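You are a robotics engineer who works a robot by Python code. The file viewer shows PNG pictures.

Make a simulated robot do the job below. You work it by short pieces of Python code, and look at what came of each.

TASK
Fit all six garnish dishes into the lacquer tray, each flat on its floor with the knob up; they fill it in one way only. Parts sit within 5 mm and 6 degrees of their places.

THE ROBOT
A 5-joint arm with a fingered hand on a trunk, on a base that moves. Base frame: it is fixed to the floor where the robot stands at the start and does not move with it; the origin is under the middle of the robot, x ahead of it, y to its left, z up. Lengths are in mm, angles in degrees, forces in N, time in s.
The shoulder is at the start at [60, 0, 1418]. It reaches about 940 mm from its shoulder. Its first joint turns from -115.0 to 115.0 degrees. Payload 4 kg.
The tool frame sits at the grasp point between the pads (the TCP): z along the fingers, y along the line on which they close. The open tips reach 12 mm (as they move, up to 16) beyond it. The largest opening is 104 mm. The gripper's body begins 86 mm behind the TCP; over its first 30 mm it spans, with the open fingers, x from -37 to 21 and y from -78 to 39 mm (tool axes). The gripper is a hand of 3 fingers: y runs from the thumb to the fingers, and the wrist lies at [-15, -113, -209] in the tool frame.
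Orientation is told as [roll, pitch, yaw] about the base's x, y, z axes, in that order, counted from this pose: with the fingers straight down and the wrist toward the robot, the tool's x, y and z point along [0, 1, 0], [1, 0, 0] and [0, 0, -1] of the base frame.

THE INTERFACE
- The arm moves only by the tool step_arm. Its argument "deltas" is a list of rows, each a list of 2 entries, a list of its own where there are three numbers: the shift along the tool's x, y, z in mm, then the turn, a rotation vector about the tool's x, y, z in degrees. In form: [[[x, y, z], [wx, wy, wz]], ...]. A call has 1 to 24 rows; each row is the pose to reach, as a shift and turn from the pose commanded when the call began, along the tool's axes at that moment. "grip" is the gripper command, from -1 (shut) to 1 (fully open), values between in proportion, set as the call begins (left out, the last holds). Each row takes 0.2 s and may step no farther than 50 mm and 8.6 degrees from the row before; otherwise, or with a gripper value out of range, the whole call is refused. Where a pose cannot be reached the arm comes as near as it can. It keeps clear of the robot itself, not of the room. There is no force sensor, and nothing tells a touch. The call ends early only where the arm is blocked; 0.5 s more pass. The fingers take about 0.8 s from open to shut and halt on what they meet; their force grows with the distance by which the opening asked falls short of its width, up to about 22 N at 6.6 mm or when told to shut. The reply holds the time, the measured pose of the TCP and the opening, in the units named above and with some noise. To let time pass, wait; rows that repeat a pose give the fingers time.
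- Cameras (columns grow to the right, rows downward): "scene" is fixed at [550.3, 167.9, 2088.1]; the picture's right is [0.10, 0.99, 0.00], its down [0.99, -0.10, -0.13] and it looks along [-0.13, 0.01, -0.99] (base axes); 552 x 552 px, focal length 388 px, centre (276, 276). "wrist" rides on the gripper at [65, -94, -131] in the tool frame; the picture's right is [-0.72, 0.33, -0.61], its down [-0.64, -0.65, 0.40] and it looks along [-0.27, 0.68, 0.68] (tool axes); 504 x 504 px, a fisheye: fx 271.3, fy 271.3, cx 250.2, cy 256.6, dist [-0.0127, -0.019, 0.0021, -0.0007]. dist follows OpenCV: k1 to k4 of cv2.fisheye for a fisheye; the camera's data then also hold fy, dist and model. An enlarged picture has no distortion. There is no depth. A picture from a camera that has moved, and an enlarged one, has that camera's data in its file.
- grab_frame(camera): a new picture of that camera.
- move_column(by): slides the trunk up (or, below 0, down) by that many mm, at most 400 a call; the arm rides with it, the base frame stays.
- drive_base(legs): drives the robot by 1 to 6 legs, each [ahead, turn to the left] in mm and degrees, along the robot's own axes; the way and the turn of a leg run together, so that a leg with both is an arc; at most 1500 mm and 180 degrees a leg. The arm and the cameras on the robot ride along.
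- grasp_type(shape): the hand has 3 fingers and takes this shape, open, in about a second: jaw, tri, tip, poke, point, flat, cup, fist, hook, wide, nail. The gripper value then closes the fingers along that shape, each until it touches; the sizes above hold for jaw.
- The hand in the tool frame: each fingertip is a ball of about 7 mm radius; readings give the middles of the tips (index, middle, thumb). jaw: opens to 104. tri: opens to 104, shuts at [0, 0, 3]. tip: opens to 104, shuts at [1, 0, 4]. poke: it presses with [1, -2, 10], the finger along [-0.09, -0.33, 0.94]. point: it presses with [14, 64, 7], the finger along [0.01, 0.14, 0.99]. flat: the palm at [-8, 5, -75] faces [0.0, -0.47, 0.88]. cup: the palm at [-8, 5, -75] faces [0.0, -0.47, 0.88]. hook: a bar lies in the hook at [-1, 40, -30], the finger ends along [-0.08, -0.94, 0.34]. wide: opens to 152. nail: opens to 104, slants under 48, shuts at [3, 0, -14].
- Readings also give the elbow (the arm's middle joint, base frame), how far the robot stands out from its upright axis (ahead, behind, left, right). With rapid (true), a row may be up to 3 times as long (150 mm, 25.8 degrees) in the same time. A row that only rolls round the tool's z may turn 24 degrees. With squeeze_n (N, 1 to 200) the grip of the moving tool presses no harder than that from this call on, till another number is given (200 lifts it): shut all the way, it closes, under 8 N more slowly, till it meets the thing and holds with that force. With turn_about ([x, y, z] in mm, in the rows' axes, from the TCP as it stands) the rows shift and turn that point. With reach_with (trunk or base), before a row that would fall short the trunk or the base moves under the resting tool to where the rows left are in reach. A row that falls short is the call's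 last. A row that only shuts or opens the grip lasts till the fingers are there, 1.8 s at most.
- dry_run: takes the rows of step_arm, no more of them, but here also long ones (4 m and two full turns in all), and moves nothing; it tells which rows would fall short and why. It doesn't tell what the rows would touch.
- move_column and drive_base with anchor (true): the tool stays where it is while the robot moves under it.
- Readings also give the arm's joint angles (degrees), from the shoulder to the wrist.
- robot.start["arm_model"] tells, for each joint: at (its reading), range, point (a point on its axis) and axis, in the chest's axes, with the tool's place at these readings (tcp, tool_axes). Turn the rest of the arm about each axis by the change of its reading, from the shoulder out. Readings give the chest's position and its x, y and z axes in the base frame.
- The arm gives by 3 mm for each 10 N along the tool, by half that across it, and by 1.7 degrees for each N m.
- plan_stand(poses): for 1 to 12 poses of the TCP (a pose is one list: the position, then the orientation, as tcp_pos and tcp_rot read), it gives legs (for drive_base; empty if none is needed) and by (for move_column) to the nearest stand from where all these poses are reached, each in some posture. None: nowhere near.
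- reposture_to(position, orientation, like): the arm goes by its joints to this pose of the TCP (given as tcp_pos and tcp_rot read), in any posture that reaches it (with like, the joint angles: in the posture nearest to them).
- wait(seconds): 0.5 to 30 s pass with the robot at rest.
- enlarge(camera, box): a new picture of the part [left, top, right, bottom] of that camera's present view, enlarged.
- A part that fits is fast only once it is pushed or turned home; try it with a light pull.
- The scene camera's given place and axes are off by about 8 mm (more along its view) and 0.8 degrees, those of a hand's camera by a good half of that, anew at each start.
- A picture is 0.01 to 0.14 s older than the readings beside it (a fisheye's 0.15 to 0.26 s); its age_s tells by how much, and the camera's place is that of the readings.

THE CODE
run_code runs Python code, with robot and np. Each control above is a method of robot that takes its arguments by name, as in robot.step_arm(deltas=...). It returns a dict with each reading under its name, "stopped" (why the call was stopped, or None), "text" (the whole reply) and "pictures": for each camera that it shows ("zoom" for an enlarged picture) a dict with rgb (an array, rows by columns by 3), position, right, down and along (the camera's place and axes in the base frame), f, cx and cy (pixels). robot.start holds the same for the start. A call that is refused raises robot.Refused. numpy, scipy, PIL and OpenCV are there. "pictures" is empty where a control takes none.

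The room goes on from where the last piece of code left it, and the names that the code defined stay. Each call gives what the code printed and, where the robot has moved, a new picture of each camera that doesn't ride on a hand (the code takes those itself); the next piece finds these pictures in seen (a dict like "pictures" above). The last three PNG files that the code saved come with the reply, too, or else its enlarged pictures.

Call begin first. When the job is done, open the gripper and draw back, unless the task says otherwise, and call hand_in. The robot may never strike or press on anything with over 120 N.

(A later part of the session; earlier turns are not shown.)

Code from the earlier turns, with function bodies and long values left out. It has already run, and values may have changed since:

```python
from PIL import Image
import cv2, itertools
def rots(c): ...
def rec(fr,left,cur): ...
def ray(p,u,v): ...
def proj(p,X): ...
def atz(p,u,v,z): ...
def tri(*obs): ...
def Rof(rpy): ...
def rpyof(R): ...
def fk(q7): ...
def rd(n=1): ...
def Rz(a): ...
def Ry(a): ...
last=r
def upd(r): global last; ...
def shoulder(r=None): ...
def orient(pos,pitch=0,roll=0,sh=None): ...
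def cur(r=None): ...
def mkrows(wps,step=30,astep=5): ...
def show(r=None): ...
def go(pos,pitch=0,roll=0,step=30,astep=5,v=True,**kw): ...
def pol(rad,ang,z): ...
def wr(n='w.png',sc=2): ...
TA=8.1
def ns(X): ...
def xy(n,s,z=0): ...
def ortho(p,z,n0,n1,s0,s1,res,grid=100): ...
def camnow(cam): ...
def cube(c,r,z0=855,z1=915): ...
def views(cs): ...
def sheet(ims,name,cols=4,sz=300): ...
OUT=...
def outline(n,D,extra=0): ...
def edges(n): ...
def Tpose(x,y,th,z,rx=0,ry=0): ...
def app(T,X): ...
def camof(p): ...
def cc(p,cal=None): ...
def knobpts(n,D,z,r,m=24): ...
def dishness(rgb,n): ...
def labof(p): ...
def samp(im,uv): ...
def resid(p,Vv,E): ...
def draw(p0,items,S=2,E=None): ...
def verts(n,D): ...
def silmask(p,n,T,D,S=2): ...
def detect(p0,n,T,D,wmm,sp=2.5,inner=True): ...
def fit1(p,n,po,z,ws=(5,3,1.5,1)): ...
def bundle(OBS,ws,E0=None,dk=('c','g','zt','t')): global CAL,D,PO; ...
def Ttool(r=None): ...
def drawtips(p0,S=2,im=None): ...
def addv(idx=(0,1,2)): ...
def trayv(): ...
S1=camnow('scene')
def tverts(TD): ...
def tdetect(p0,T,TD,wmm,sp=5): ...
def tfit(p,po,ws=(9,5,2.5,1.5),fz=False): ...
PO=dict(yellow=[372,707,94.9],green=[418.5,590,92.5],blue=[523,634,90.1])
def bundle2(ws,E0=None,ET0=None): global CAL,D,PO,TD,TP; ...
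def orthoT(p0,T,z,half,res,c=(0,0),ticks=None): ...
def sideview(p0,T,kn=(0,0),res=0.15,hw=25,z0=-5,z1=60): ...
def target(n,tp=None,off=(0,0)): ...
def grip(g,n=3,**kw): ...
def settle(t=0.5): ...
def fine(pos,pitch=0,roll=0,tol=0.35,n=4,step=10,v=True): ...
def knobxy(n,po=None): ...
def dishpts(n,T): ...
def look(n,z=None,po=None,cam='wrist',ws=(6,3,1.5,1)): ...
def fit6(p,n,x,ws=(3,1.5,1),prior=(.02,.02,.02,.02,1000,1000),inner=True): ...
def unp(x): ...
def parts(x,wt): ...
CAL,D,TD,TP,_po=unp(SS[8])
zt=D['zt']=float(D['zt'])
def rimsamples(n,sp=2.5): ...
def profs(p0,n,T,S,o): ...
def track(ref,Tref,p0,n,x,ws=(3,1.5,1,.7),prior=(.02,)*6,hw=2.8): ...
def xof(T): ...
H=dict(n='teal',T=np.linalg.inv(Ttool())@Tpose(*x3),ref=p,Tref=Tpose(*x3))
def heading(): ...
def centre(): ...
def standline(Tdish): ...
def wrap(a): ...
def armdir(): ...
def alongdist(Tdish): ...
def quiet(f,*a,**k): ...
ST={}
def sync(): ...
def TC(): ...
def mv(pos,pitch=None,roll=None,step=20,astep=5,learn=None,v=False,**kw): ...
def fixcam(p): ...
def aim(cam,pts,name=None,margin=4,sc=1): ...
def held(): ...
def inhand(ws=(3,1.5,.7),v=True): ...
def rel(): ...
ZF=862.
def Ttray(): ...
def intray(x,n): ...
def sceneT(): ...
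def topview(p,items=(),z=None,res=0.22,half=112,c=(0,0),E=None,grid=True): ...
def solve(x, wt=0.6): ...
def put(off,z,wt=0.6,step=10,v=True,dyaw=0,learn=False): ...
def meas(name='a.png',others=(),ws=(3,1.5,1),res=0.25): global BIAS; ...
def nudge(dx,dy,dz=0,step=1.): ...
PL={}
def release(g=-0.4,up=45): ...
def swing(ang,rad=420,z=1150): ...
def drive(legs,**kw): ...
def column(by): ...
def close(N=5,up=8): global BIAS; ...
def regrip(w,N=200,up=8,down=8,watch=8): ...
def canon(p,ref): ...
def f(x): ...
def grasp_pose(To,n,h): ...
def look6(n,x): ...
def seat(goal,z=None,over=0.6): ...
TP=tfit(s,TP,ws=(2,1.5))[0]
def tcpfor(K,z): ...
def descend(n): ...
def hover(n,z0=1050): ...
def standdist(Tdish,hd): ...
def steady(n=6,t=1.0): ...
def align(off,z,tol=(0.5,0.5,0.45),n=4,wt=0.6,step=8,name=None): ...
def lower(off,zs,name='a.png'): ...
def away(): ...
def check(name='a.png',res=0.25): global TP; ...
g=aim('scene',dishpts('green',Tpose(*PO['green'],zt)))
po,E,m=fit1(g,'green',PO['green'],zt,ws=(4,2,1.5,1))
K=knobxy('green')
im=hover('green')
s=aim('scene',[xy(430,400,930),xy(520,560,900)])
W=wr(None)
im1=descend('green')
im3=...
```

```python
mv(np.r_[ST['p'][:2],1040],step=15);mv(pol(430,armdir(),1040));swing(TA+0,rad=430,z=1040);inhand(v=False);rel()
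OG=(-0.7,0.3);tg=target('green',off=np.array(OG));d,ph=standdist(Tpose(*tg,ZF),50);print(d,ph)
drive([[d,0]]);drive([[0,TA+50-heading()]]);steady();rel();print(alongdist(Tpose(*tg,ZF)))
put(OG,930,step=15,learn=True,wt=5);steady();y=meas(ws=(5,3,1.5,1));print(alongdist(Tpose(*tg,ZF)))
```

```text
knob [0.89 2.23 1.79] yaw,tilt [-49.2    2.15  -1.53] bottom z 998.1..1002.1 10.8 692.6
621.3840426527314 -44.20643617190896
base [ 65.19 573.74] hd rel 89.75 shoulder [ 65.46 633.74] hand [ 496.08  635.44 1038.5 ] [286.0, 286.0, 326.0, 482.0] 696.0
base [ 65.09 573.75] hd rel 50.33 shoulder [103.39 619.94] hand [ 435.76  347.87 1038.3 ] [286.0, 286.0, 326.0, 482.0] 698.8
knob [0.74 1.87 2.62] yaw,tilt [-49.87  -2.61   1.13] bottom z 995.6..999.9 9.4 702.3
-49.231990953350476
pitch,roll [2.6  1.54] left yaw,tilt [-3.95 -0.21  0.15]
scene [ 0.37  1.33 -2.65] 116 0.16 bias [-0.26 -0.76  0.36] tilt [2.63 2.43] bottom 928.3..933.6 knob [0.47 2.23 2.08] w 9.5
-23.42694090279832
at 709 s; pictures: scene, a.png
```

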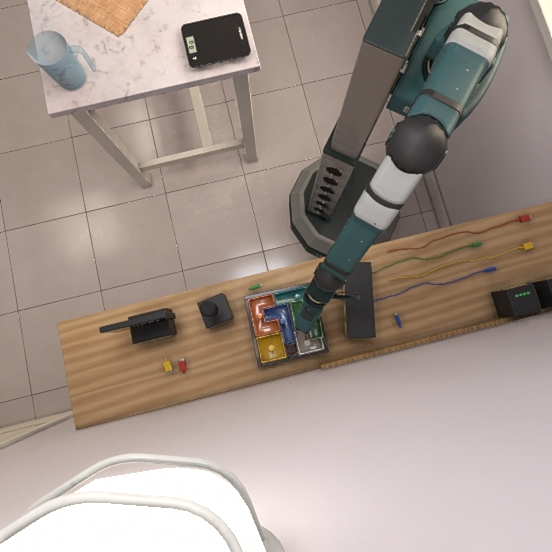

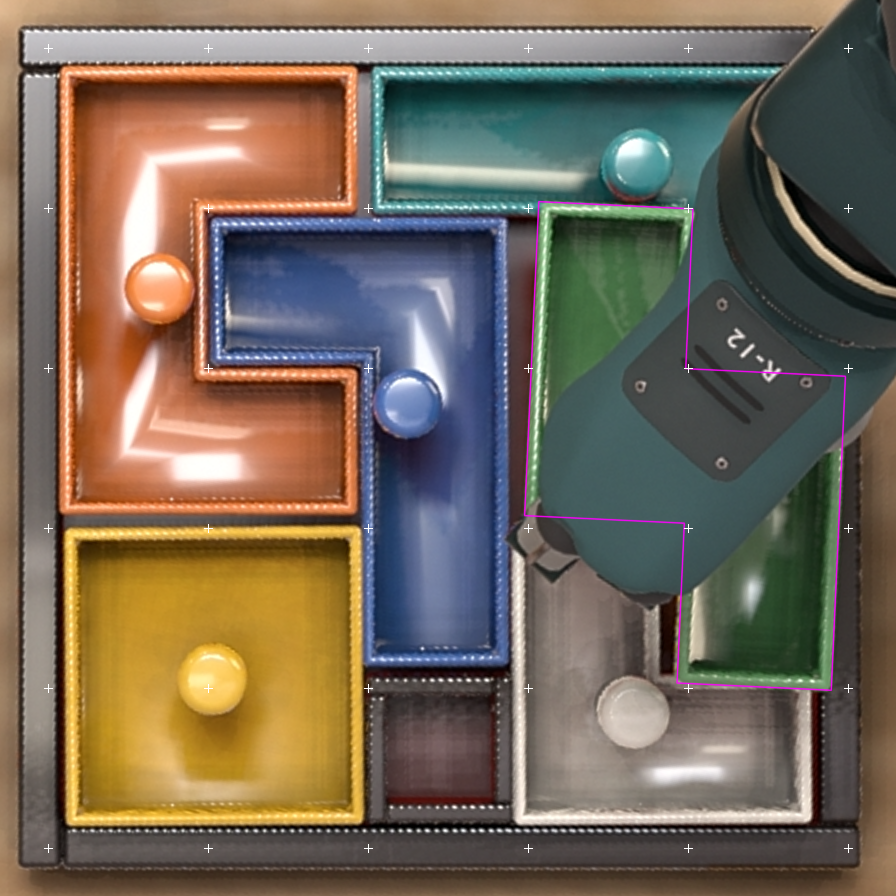

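```python
for i in range(8): settle(1.5);inhand(v=False);rel()
d=alongdist(Tpose(*tg,ZF));print(d,last['fingertips'])
```

```text
knob [0.24 1.54 2.27] yaw,tilt [-47.98  -1.34   0.14] bottom z 929.6..931.9 8.7 710.7
knob [0.18 1.62 2.29] yaw,tilt [-48.01   0.44  -1.62] bottom z 927.9..933.7 8.8 712.2
knob [0.13 1.59 2.32] yaw,tilt [-47.96   0.31  -1.63] bottom z 927.9..933.6 8.8 713.7
knob [0.63 1.84 1.82] yaw,tilt [-50.29  -0.19  -0.6 ] bottom z 929.0..933.4 10.3 715.2
knob [0.66 1.87 1.81] yaw,tilt [-50.32  -0.17  -0.54] bottom z 929.0..933.4 10.3 716.7
knob [0.   1.29 2.01] yaw,tilt [-45.66   0.59  -2.52] bottom z 927.8..934.4 10.7 718.2
knob [1.02 1.62 2.06] yaw,tilt [-49.47  -0.22   0.09] bottom z 929.0..932.9 9.9 719.7
knob [1.01 1.63 2.13] yaw,tilt [-49.53  -0.21   0.13] bottom z 929.0..932.8 9.9 721.2
-28.323001099884248 [[9.3, 11.7, 4.1], [-7.7, 12.3, 3.1], [0.2, -13.8, 2.7]]
at 721 s; pictures: scene, 1071_zoom.png, 1073_zoom.png, 1075_zoom.png
```

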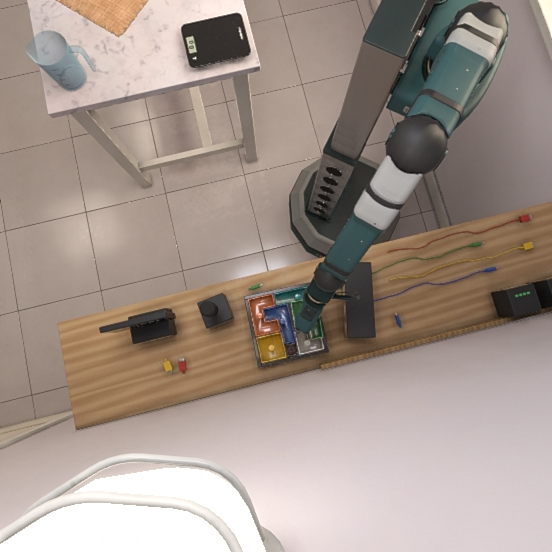

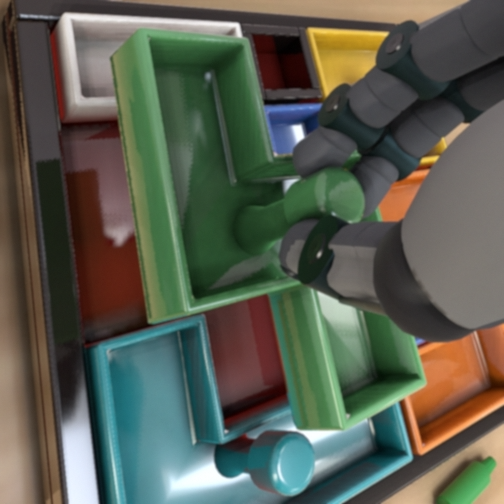

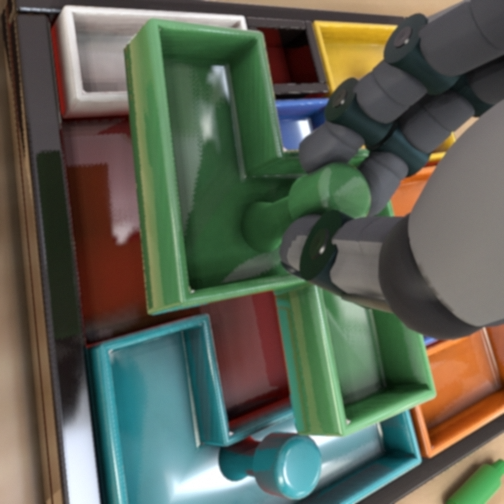

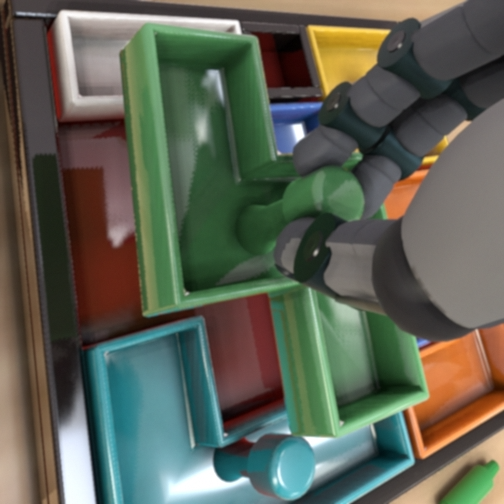

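```python
drive([[-15,0]]);y=meas(None,ws=(5,3,1.5,1))
put(OG,915,learn=True);y=meas(None);put(OG,895);y=meas(None)
def worst(y,n,off):
    T=Tpose(*y);t=target(n,off=np.array(off,float));m=len(OUT[n]);a=app(T,verts(n,D))[:m];b=app(Tpose(*t,0),verts(n,D))[:m]
    return np.abs((a-b)[:,:2]@Rz(TP[2])[:2,:2]).max(),a[:,2].min(),a[:,2].max()
ok=False
for i in range(12):
    put(OG,888.5,wt=0.45,v=False);y=meas(None);w_=worst(y,'green',OG);print(i,np.array(w_))
    if w_[0]<1.0 and np.hypot(*y[4:])<1.8:
        k0=app(H['T'],[[0,0,38]])[0][2];nudge(0,0,-10,step=5);y=meas();print(np.array(worst(y,'green',OG)));ok=True;break
print(ok)
```

```text
base [ 54.92 561.16] hd rel 50.29 shoulder [ 93.25 607.32] hand [566.88 169.82 970.2 ] [286.0, 286.0, 326.0, 697.0] 721.8
scene [-11.44  10.45  -3.52] 99 0.11 bias [-0.69 -1.54 -0.1 ] tilt [2.11 0.96] bottom 928.5..932.0 knob [0.83 1.26 1.95] w 9.9
pitch,roll [ 0.76 -0.67] left yaw,tilt [-0.06 -0.22  0.15]
scene [-0.41 -0.74  1.55] 77 0.21 bias [ 0.56 -0.8   1.62] tilt [-0.15  0.21] bottom 914.5..915.1 knob [0.82 1.31 2.01] w 9.6
pitch,roll [0.7  0.78] left yaw,tilt [ 0.15  0.52 -0.36]
scene [0.13 0.69 0.54] 106 0.12 bias [ 0.05 -1.07  0.31] tilt [ 3.08 -0.01] bottom 892.1..897.1 knob [0.44 1.9  2.43] w 9.5
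scene [-0.85  0.48  0.07] 71 0.2 bias [-0.06  0.11  0.62] tilt [ 0.04 -0.49] bottom 887.9..888.9 knob [0.85 2.34 2.48] w 10.3
0 [  0.23 887.92 888.93]
scene [-1.59  0.19  0.18] 73 0.22 bias [ 0.19 -0.45  0.7 ] tilt [-0.09 -0.52] bottom 877.8..878.8 knob [0.87 2.45 2.62] w 10.3
[  1.07 877.76 878.81]
True
at 728 s; pictures: scene, a.png
```

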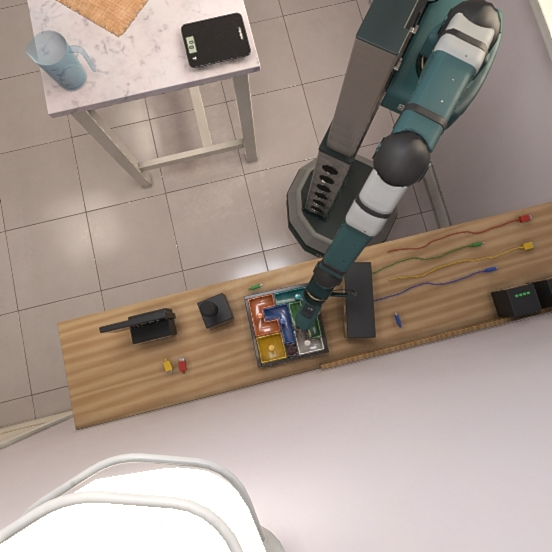

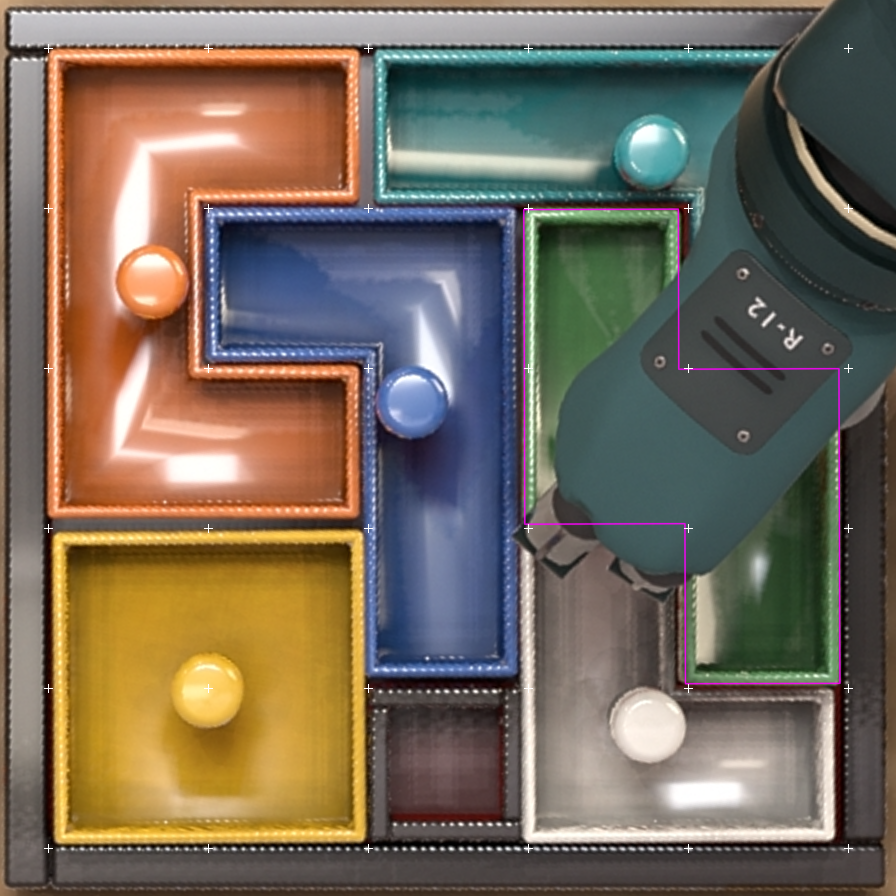

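```python
y=lower((-1.2,0.3),[872,867,863.5])
```

```text
scene [-0.76  0.61  0.2 ] 71 0.2 bias [-0.05 -0.02  0.96] tilt [-0.23 -0.12] bottom 871.8..872.2 knob [1.01 2.54 2.59] w 10.3
scene [-1.3   1.2   0.25] 70 0.17 bias [-0.87 -0.85  1.17] tilt [0.32 0.27] bottom 867.2..867.8 knob [1.34 2.56 2.09] w 10.3
scene [-1.3   0.74 -0.03] 70 0.17 bias [-0.41 -0.11  0.64] tilt [-0.36  1.01] bottom 861.9..864.4 knob [0.75 2.48 2.44] w 10.4
at 731 s; pictures: scene, a.png
```

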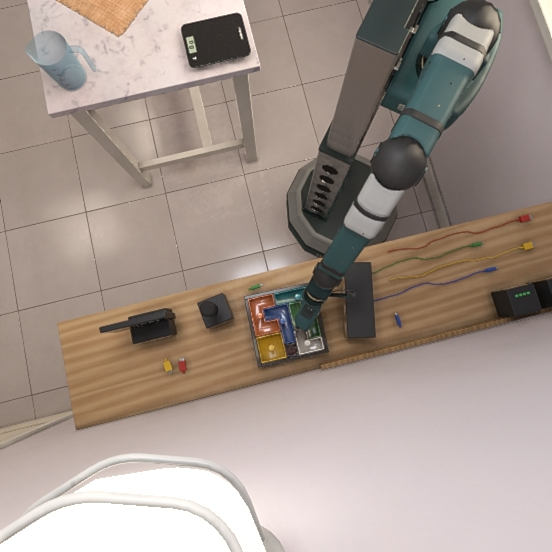

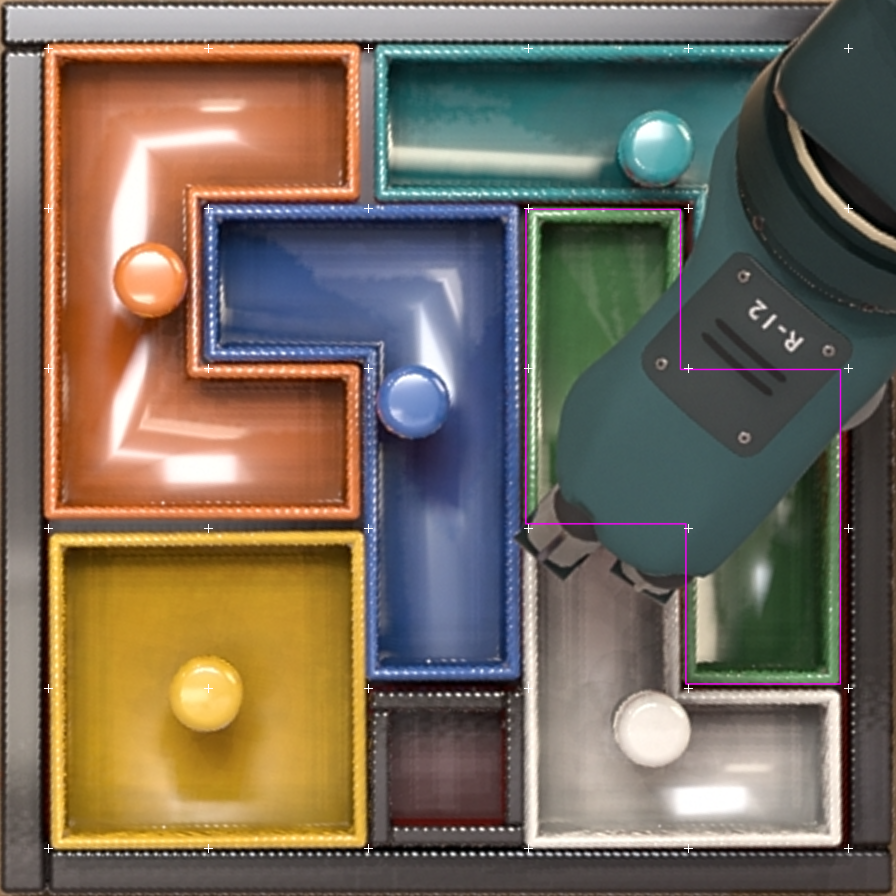

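```python
nudge(0.5,0,-1.2);y=meas(None)
PL['green']=y[:3];release(up=60);mv(np.r_[ST['p'][:2],1000],0,0);mv(xy(500,200,1040),0,-30);settle()
for n in PL:
    p=aim('wrist',dishpts(n,Tpose(*PL[n],ZF)),margin=8)
    x,E,m=fit6(p,n,[*PL[n],ZF,0,0],ws=(1.5,1,1),prior=(.02,)*6);print(n,'z %.1f'%x[3],'tilt',x[4:],len(E),m.round(2))
p=aim('wrist',[app(Ttray(),[[a*110,b*110,10]])[0] for a in(-1,1) for b in(-1,1)])
Image.fromarray(np.hstack([cv2.resize(p['rgb'],(756,756),interpolation=cv2.INTER_CUBIC),cv2.resize(draw(p,[(n,Tpose(*PL[n],ZF)) for n in PL]),(756,756),interpolation=cv2.INTER_AREA)])).save('b.png')
mv(pol(430,armdir(),1100),0,0);swing(TA+15,420,1150);s=check()
```

```text
scene [-1.06  0.72  0.14] 73 0.26 bias [-0.35 -0.21  0.83] tilt [-0.37  1.31] bottom 860.7..863.8 knob [0.74 2.73 2.18] w 10.0
open 29.1
teal z 866.0 tilt [ 1.1  -1.48] 118 0.12
orange z 861.9 tilt [ 0.26 -0.18] 45 0.02
yellow z 862.7 tilt [ 0.42 -0.01] 72 0.01
blue z 860.3 tilt [-0.59 -0.1 ] 98 0.05
white z 863.5 tilt [ 0.22 -0.21] 90 0.07
green z 863.5 tilt [-0.17 -0.03] 123 0.06
tray shift [-0.31 -0.52 -0.06]
teal [ 1.13  1.11 -0.08] 155 0.22
orange [-1.47  1.54  0.1 ] 211 0.24
yellow [ 0.1  -0.74  0.43] 143 0.2
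blue [-1.6   1.24  0.33] 159 0.18
white [-1.18 -0.64  0.4 ] 77 0.08
green [-0.41  0.12  0.04] 133 0.13
at 750 s; pictures: scene, b.png, a.png
```

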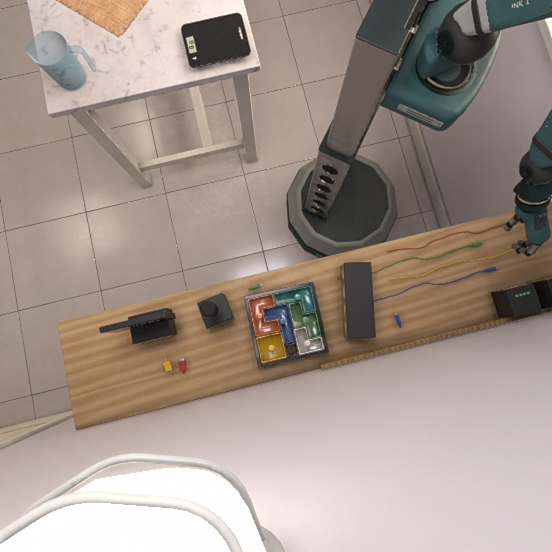

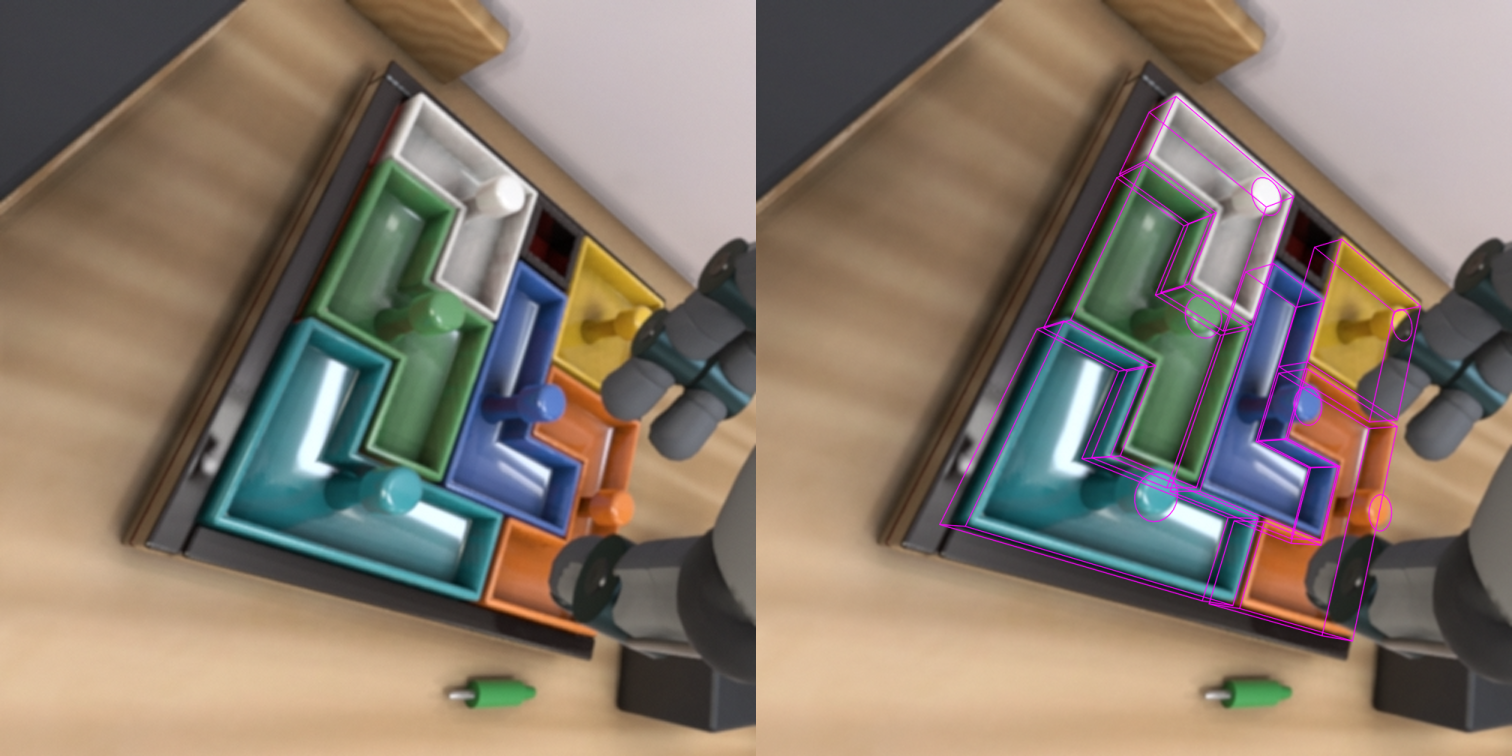

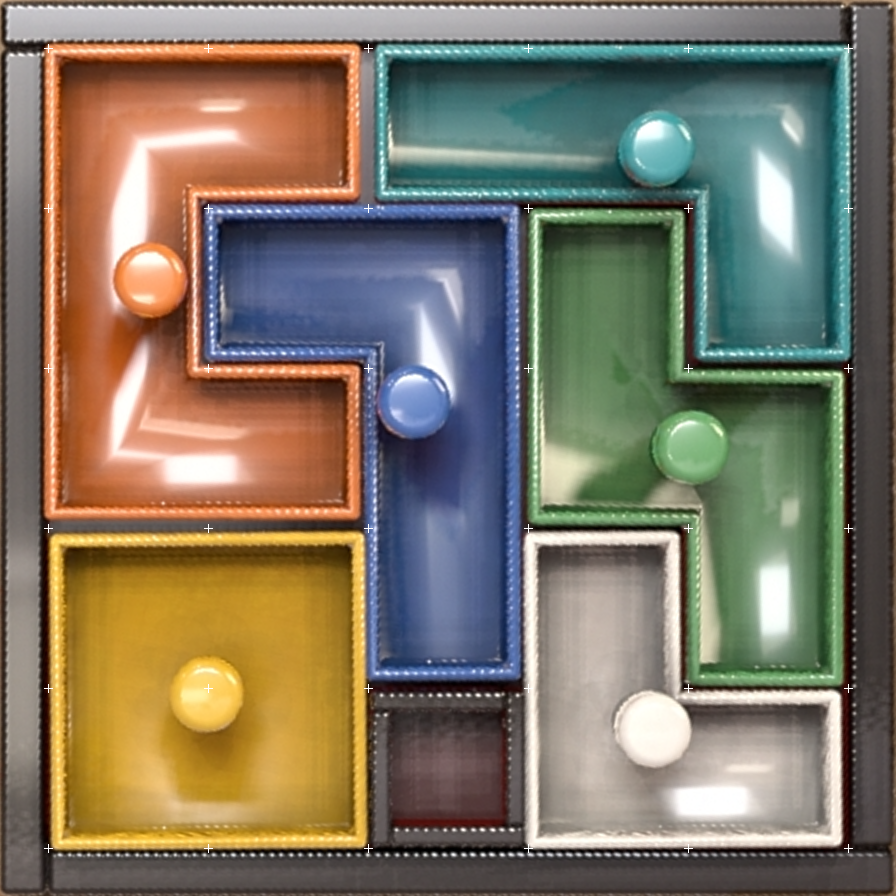

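```python
swing(TA-40,430,1100);mv(xy(440,190,1000),-15,-25);settle()
n='teal';p=aim('wrist',dishpts(n,Tpose(*PL[n],ZF)),margin=20)
x,E,m=fit6(p,n,[*PL[n],ZF,0,0],ws=(2.5,1.5,1,1),prior=(.02,)*6);print(n,x,len(E),m.round(2))
Image.fromarray(p['rgb']).resize((1008,1008),Image.BICUBIC).save('b.png')
mv(xy(400,240,1100),0,0);mv(pol(400,armdir(),1150));swing(TA+20,400,1150);grip(1,squeeze_n=200);settle(2)
s=check(None if False else 'c.png');S2=camnow('scene')
A=ortho(cc(S1),zt,380,740,-520,1020,1.1,grid=0);B=ortho(cc(S2),zt,380,740,-520,1020,1.1,grid=0)
Image.fromarray(np.vstack([A,B,np.clip(np.abs(A.astype(int)-B)*3,0,255).astype(np.uint8)])).save('a.png');show()
```

```text
teal [478.35 244.2   97.11 864.19   0.29  -0.96] 125 0.1
tray shift [-0.32 -0.5  -0.05]
teal [ 1.11  1.1  -0.07] 157 0.23
orange [-1.47  1.54  0.09] 211 0.23
yellow [ 0.08 -0.74  0.43] 143 0.2
blue [-1.61  1.24  0.32] 158 0.18
white [-1.2  -0.65  0.38] 76 0.08
green [-0.41  0.11  0.02] 136 0.11
tcp [361.4, 805.1, 1151.1] [0.1, -0.2, 25.8] w 98.8 q [32.4, 18.7, 0.0, 143.9, 0.0, -19.8, 0.2] chest [-24.6, 564.5, 1376.7] hd 58.4 t 775.1
at 775 s; pictures: scene, b.png, c.png, a.png
```

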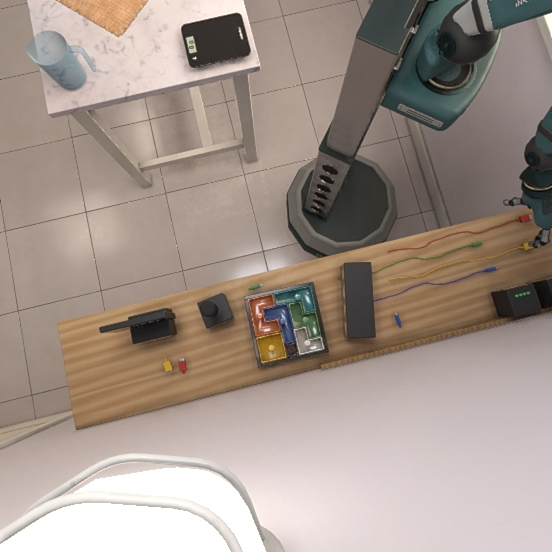

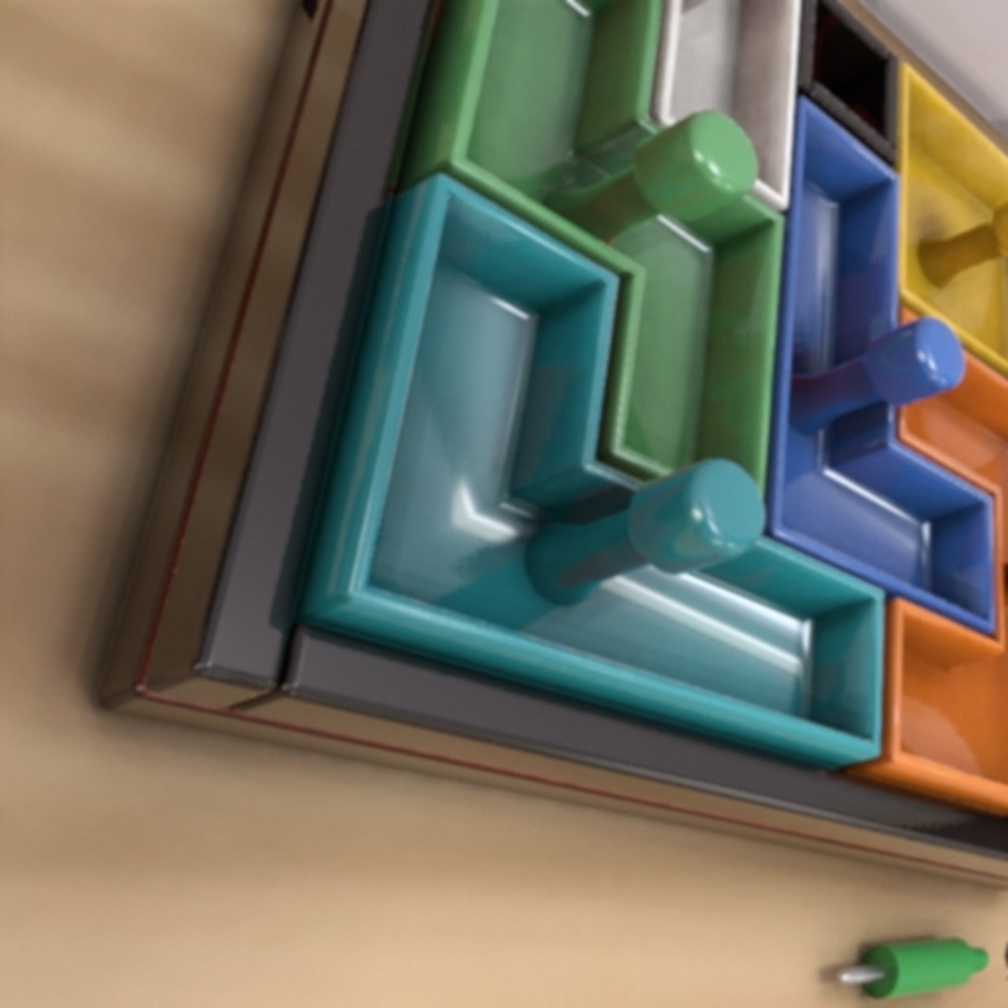

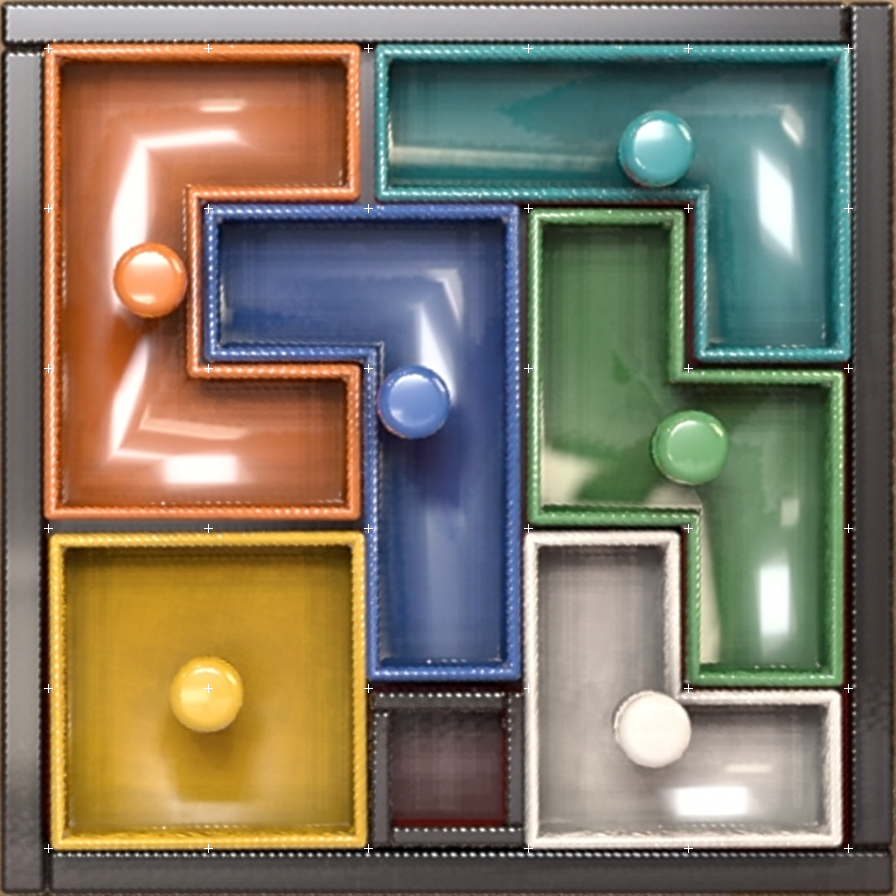

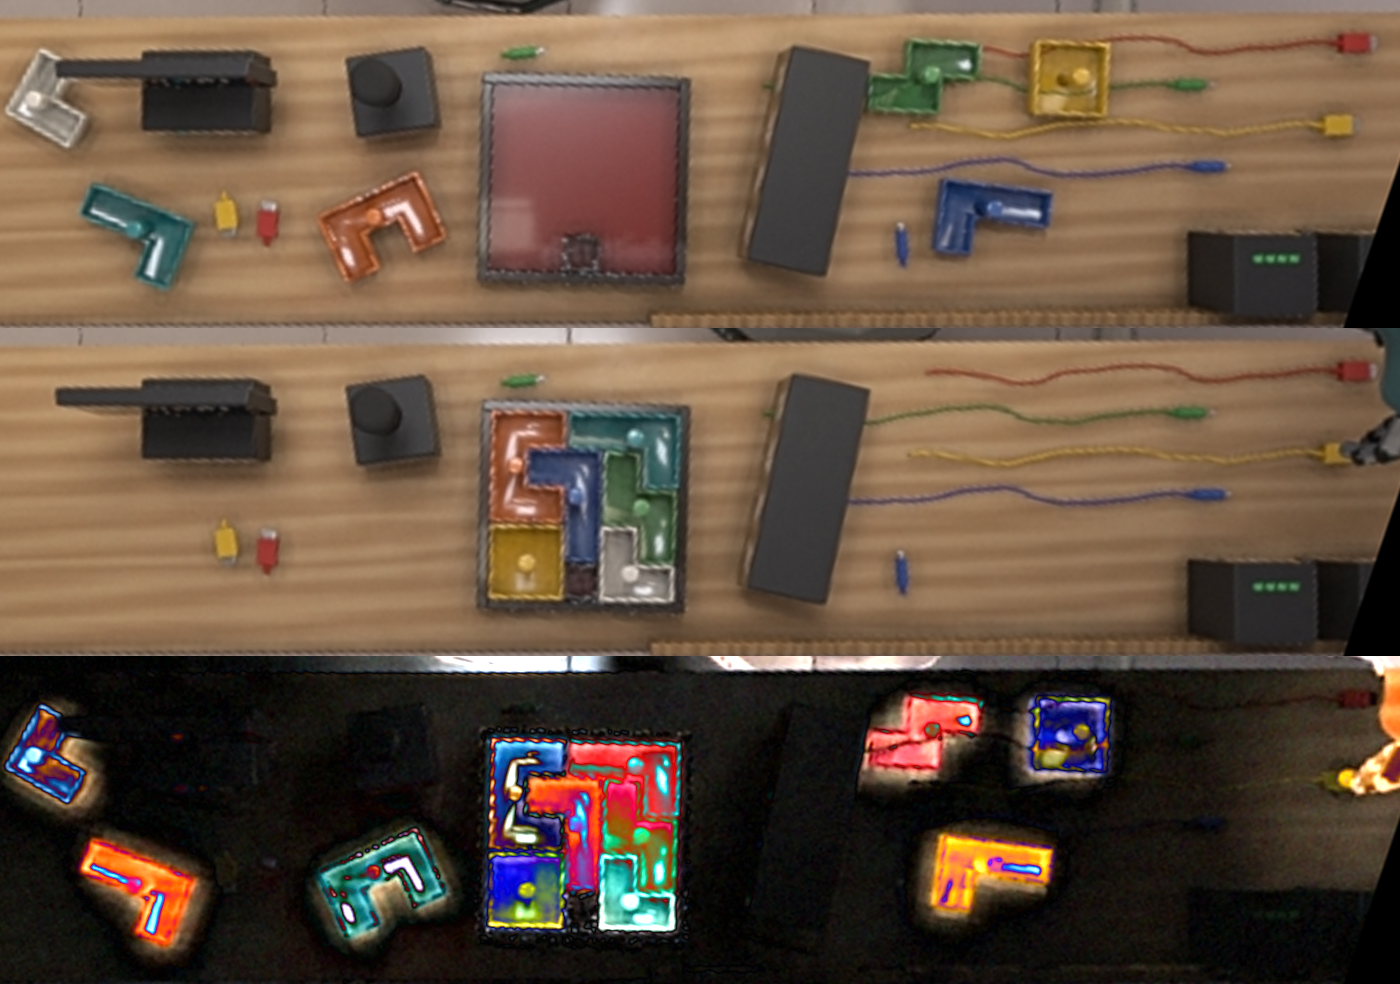

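Request:
hand_in()

```text
Handed in.
```

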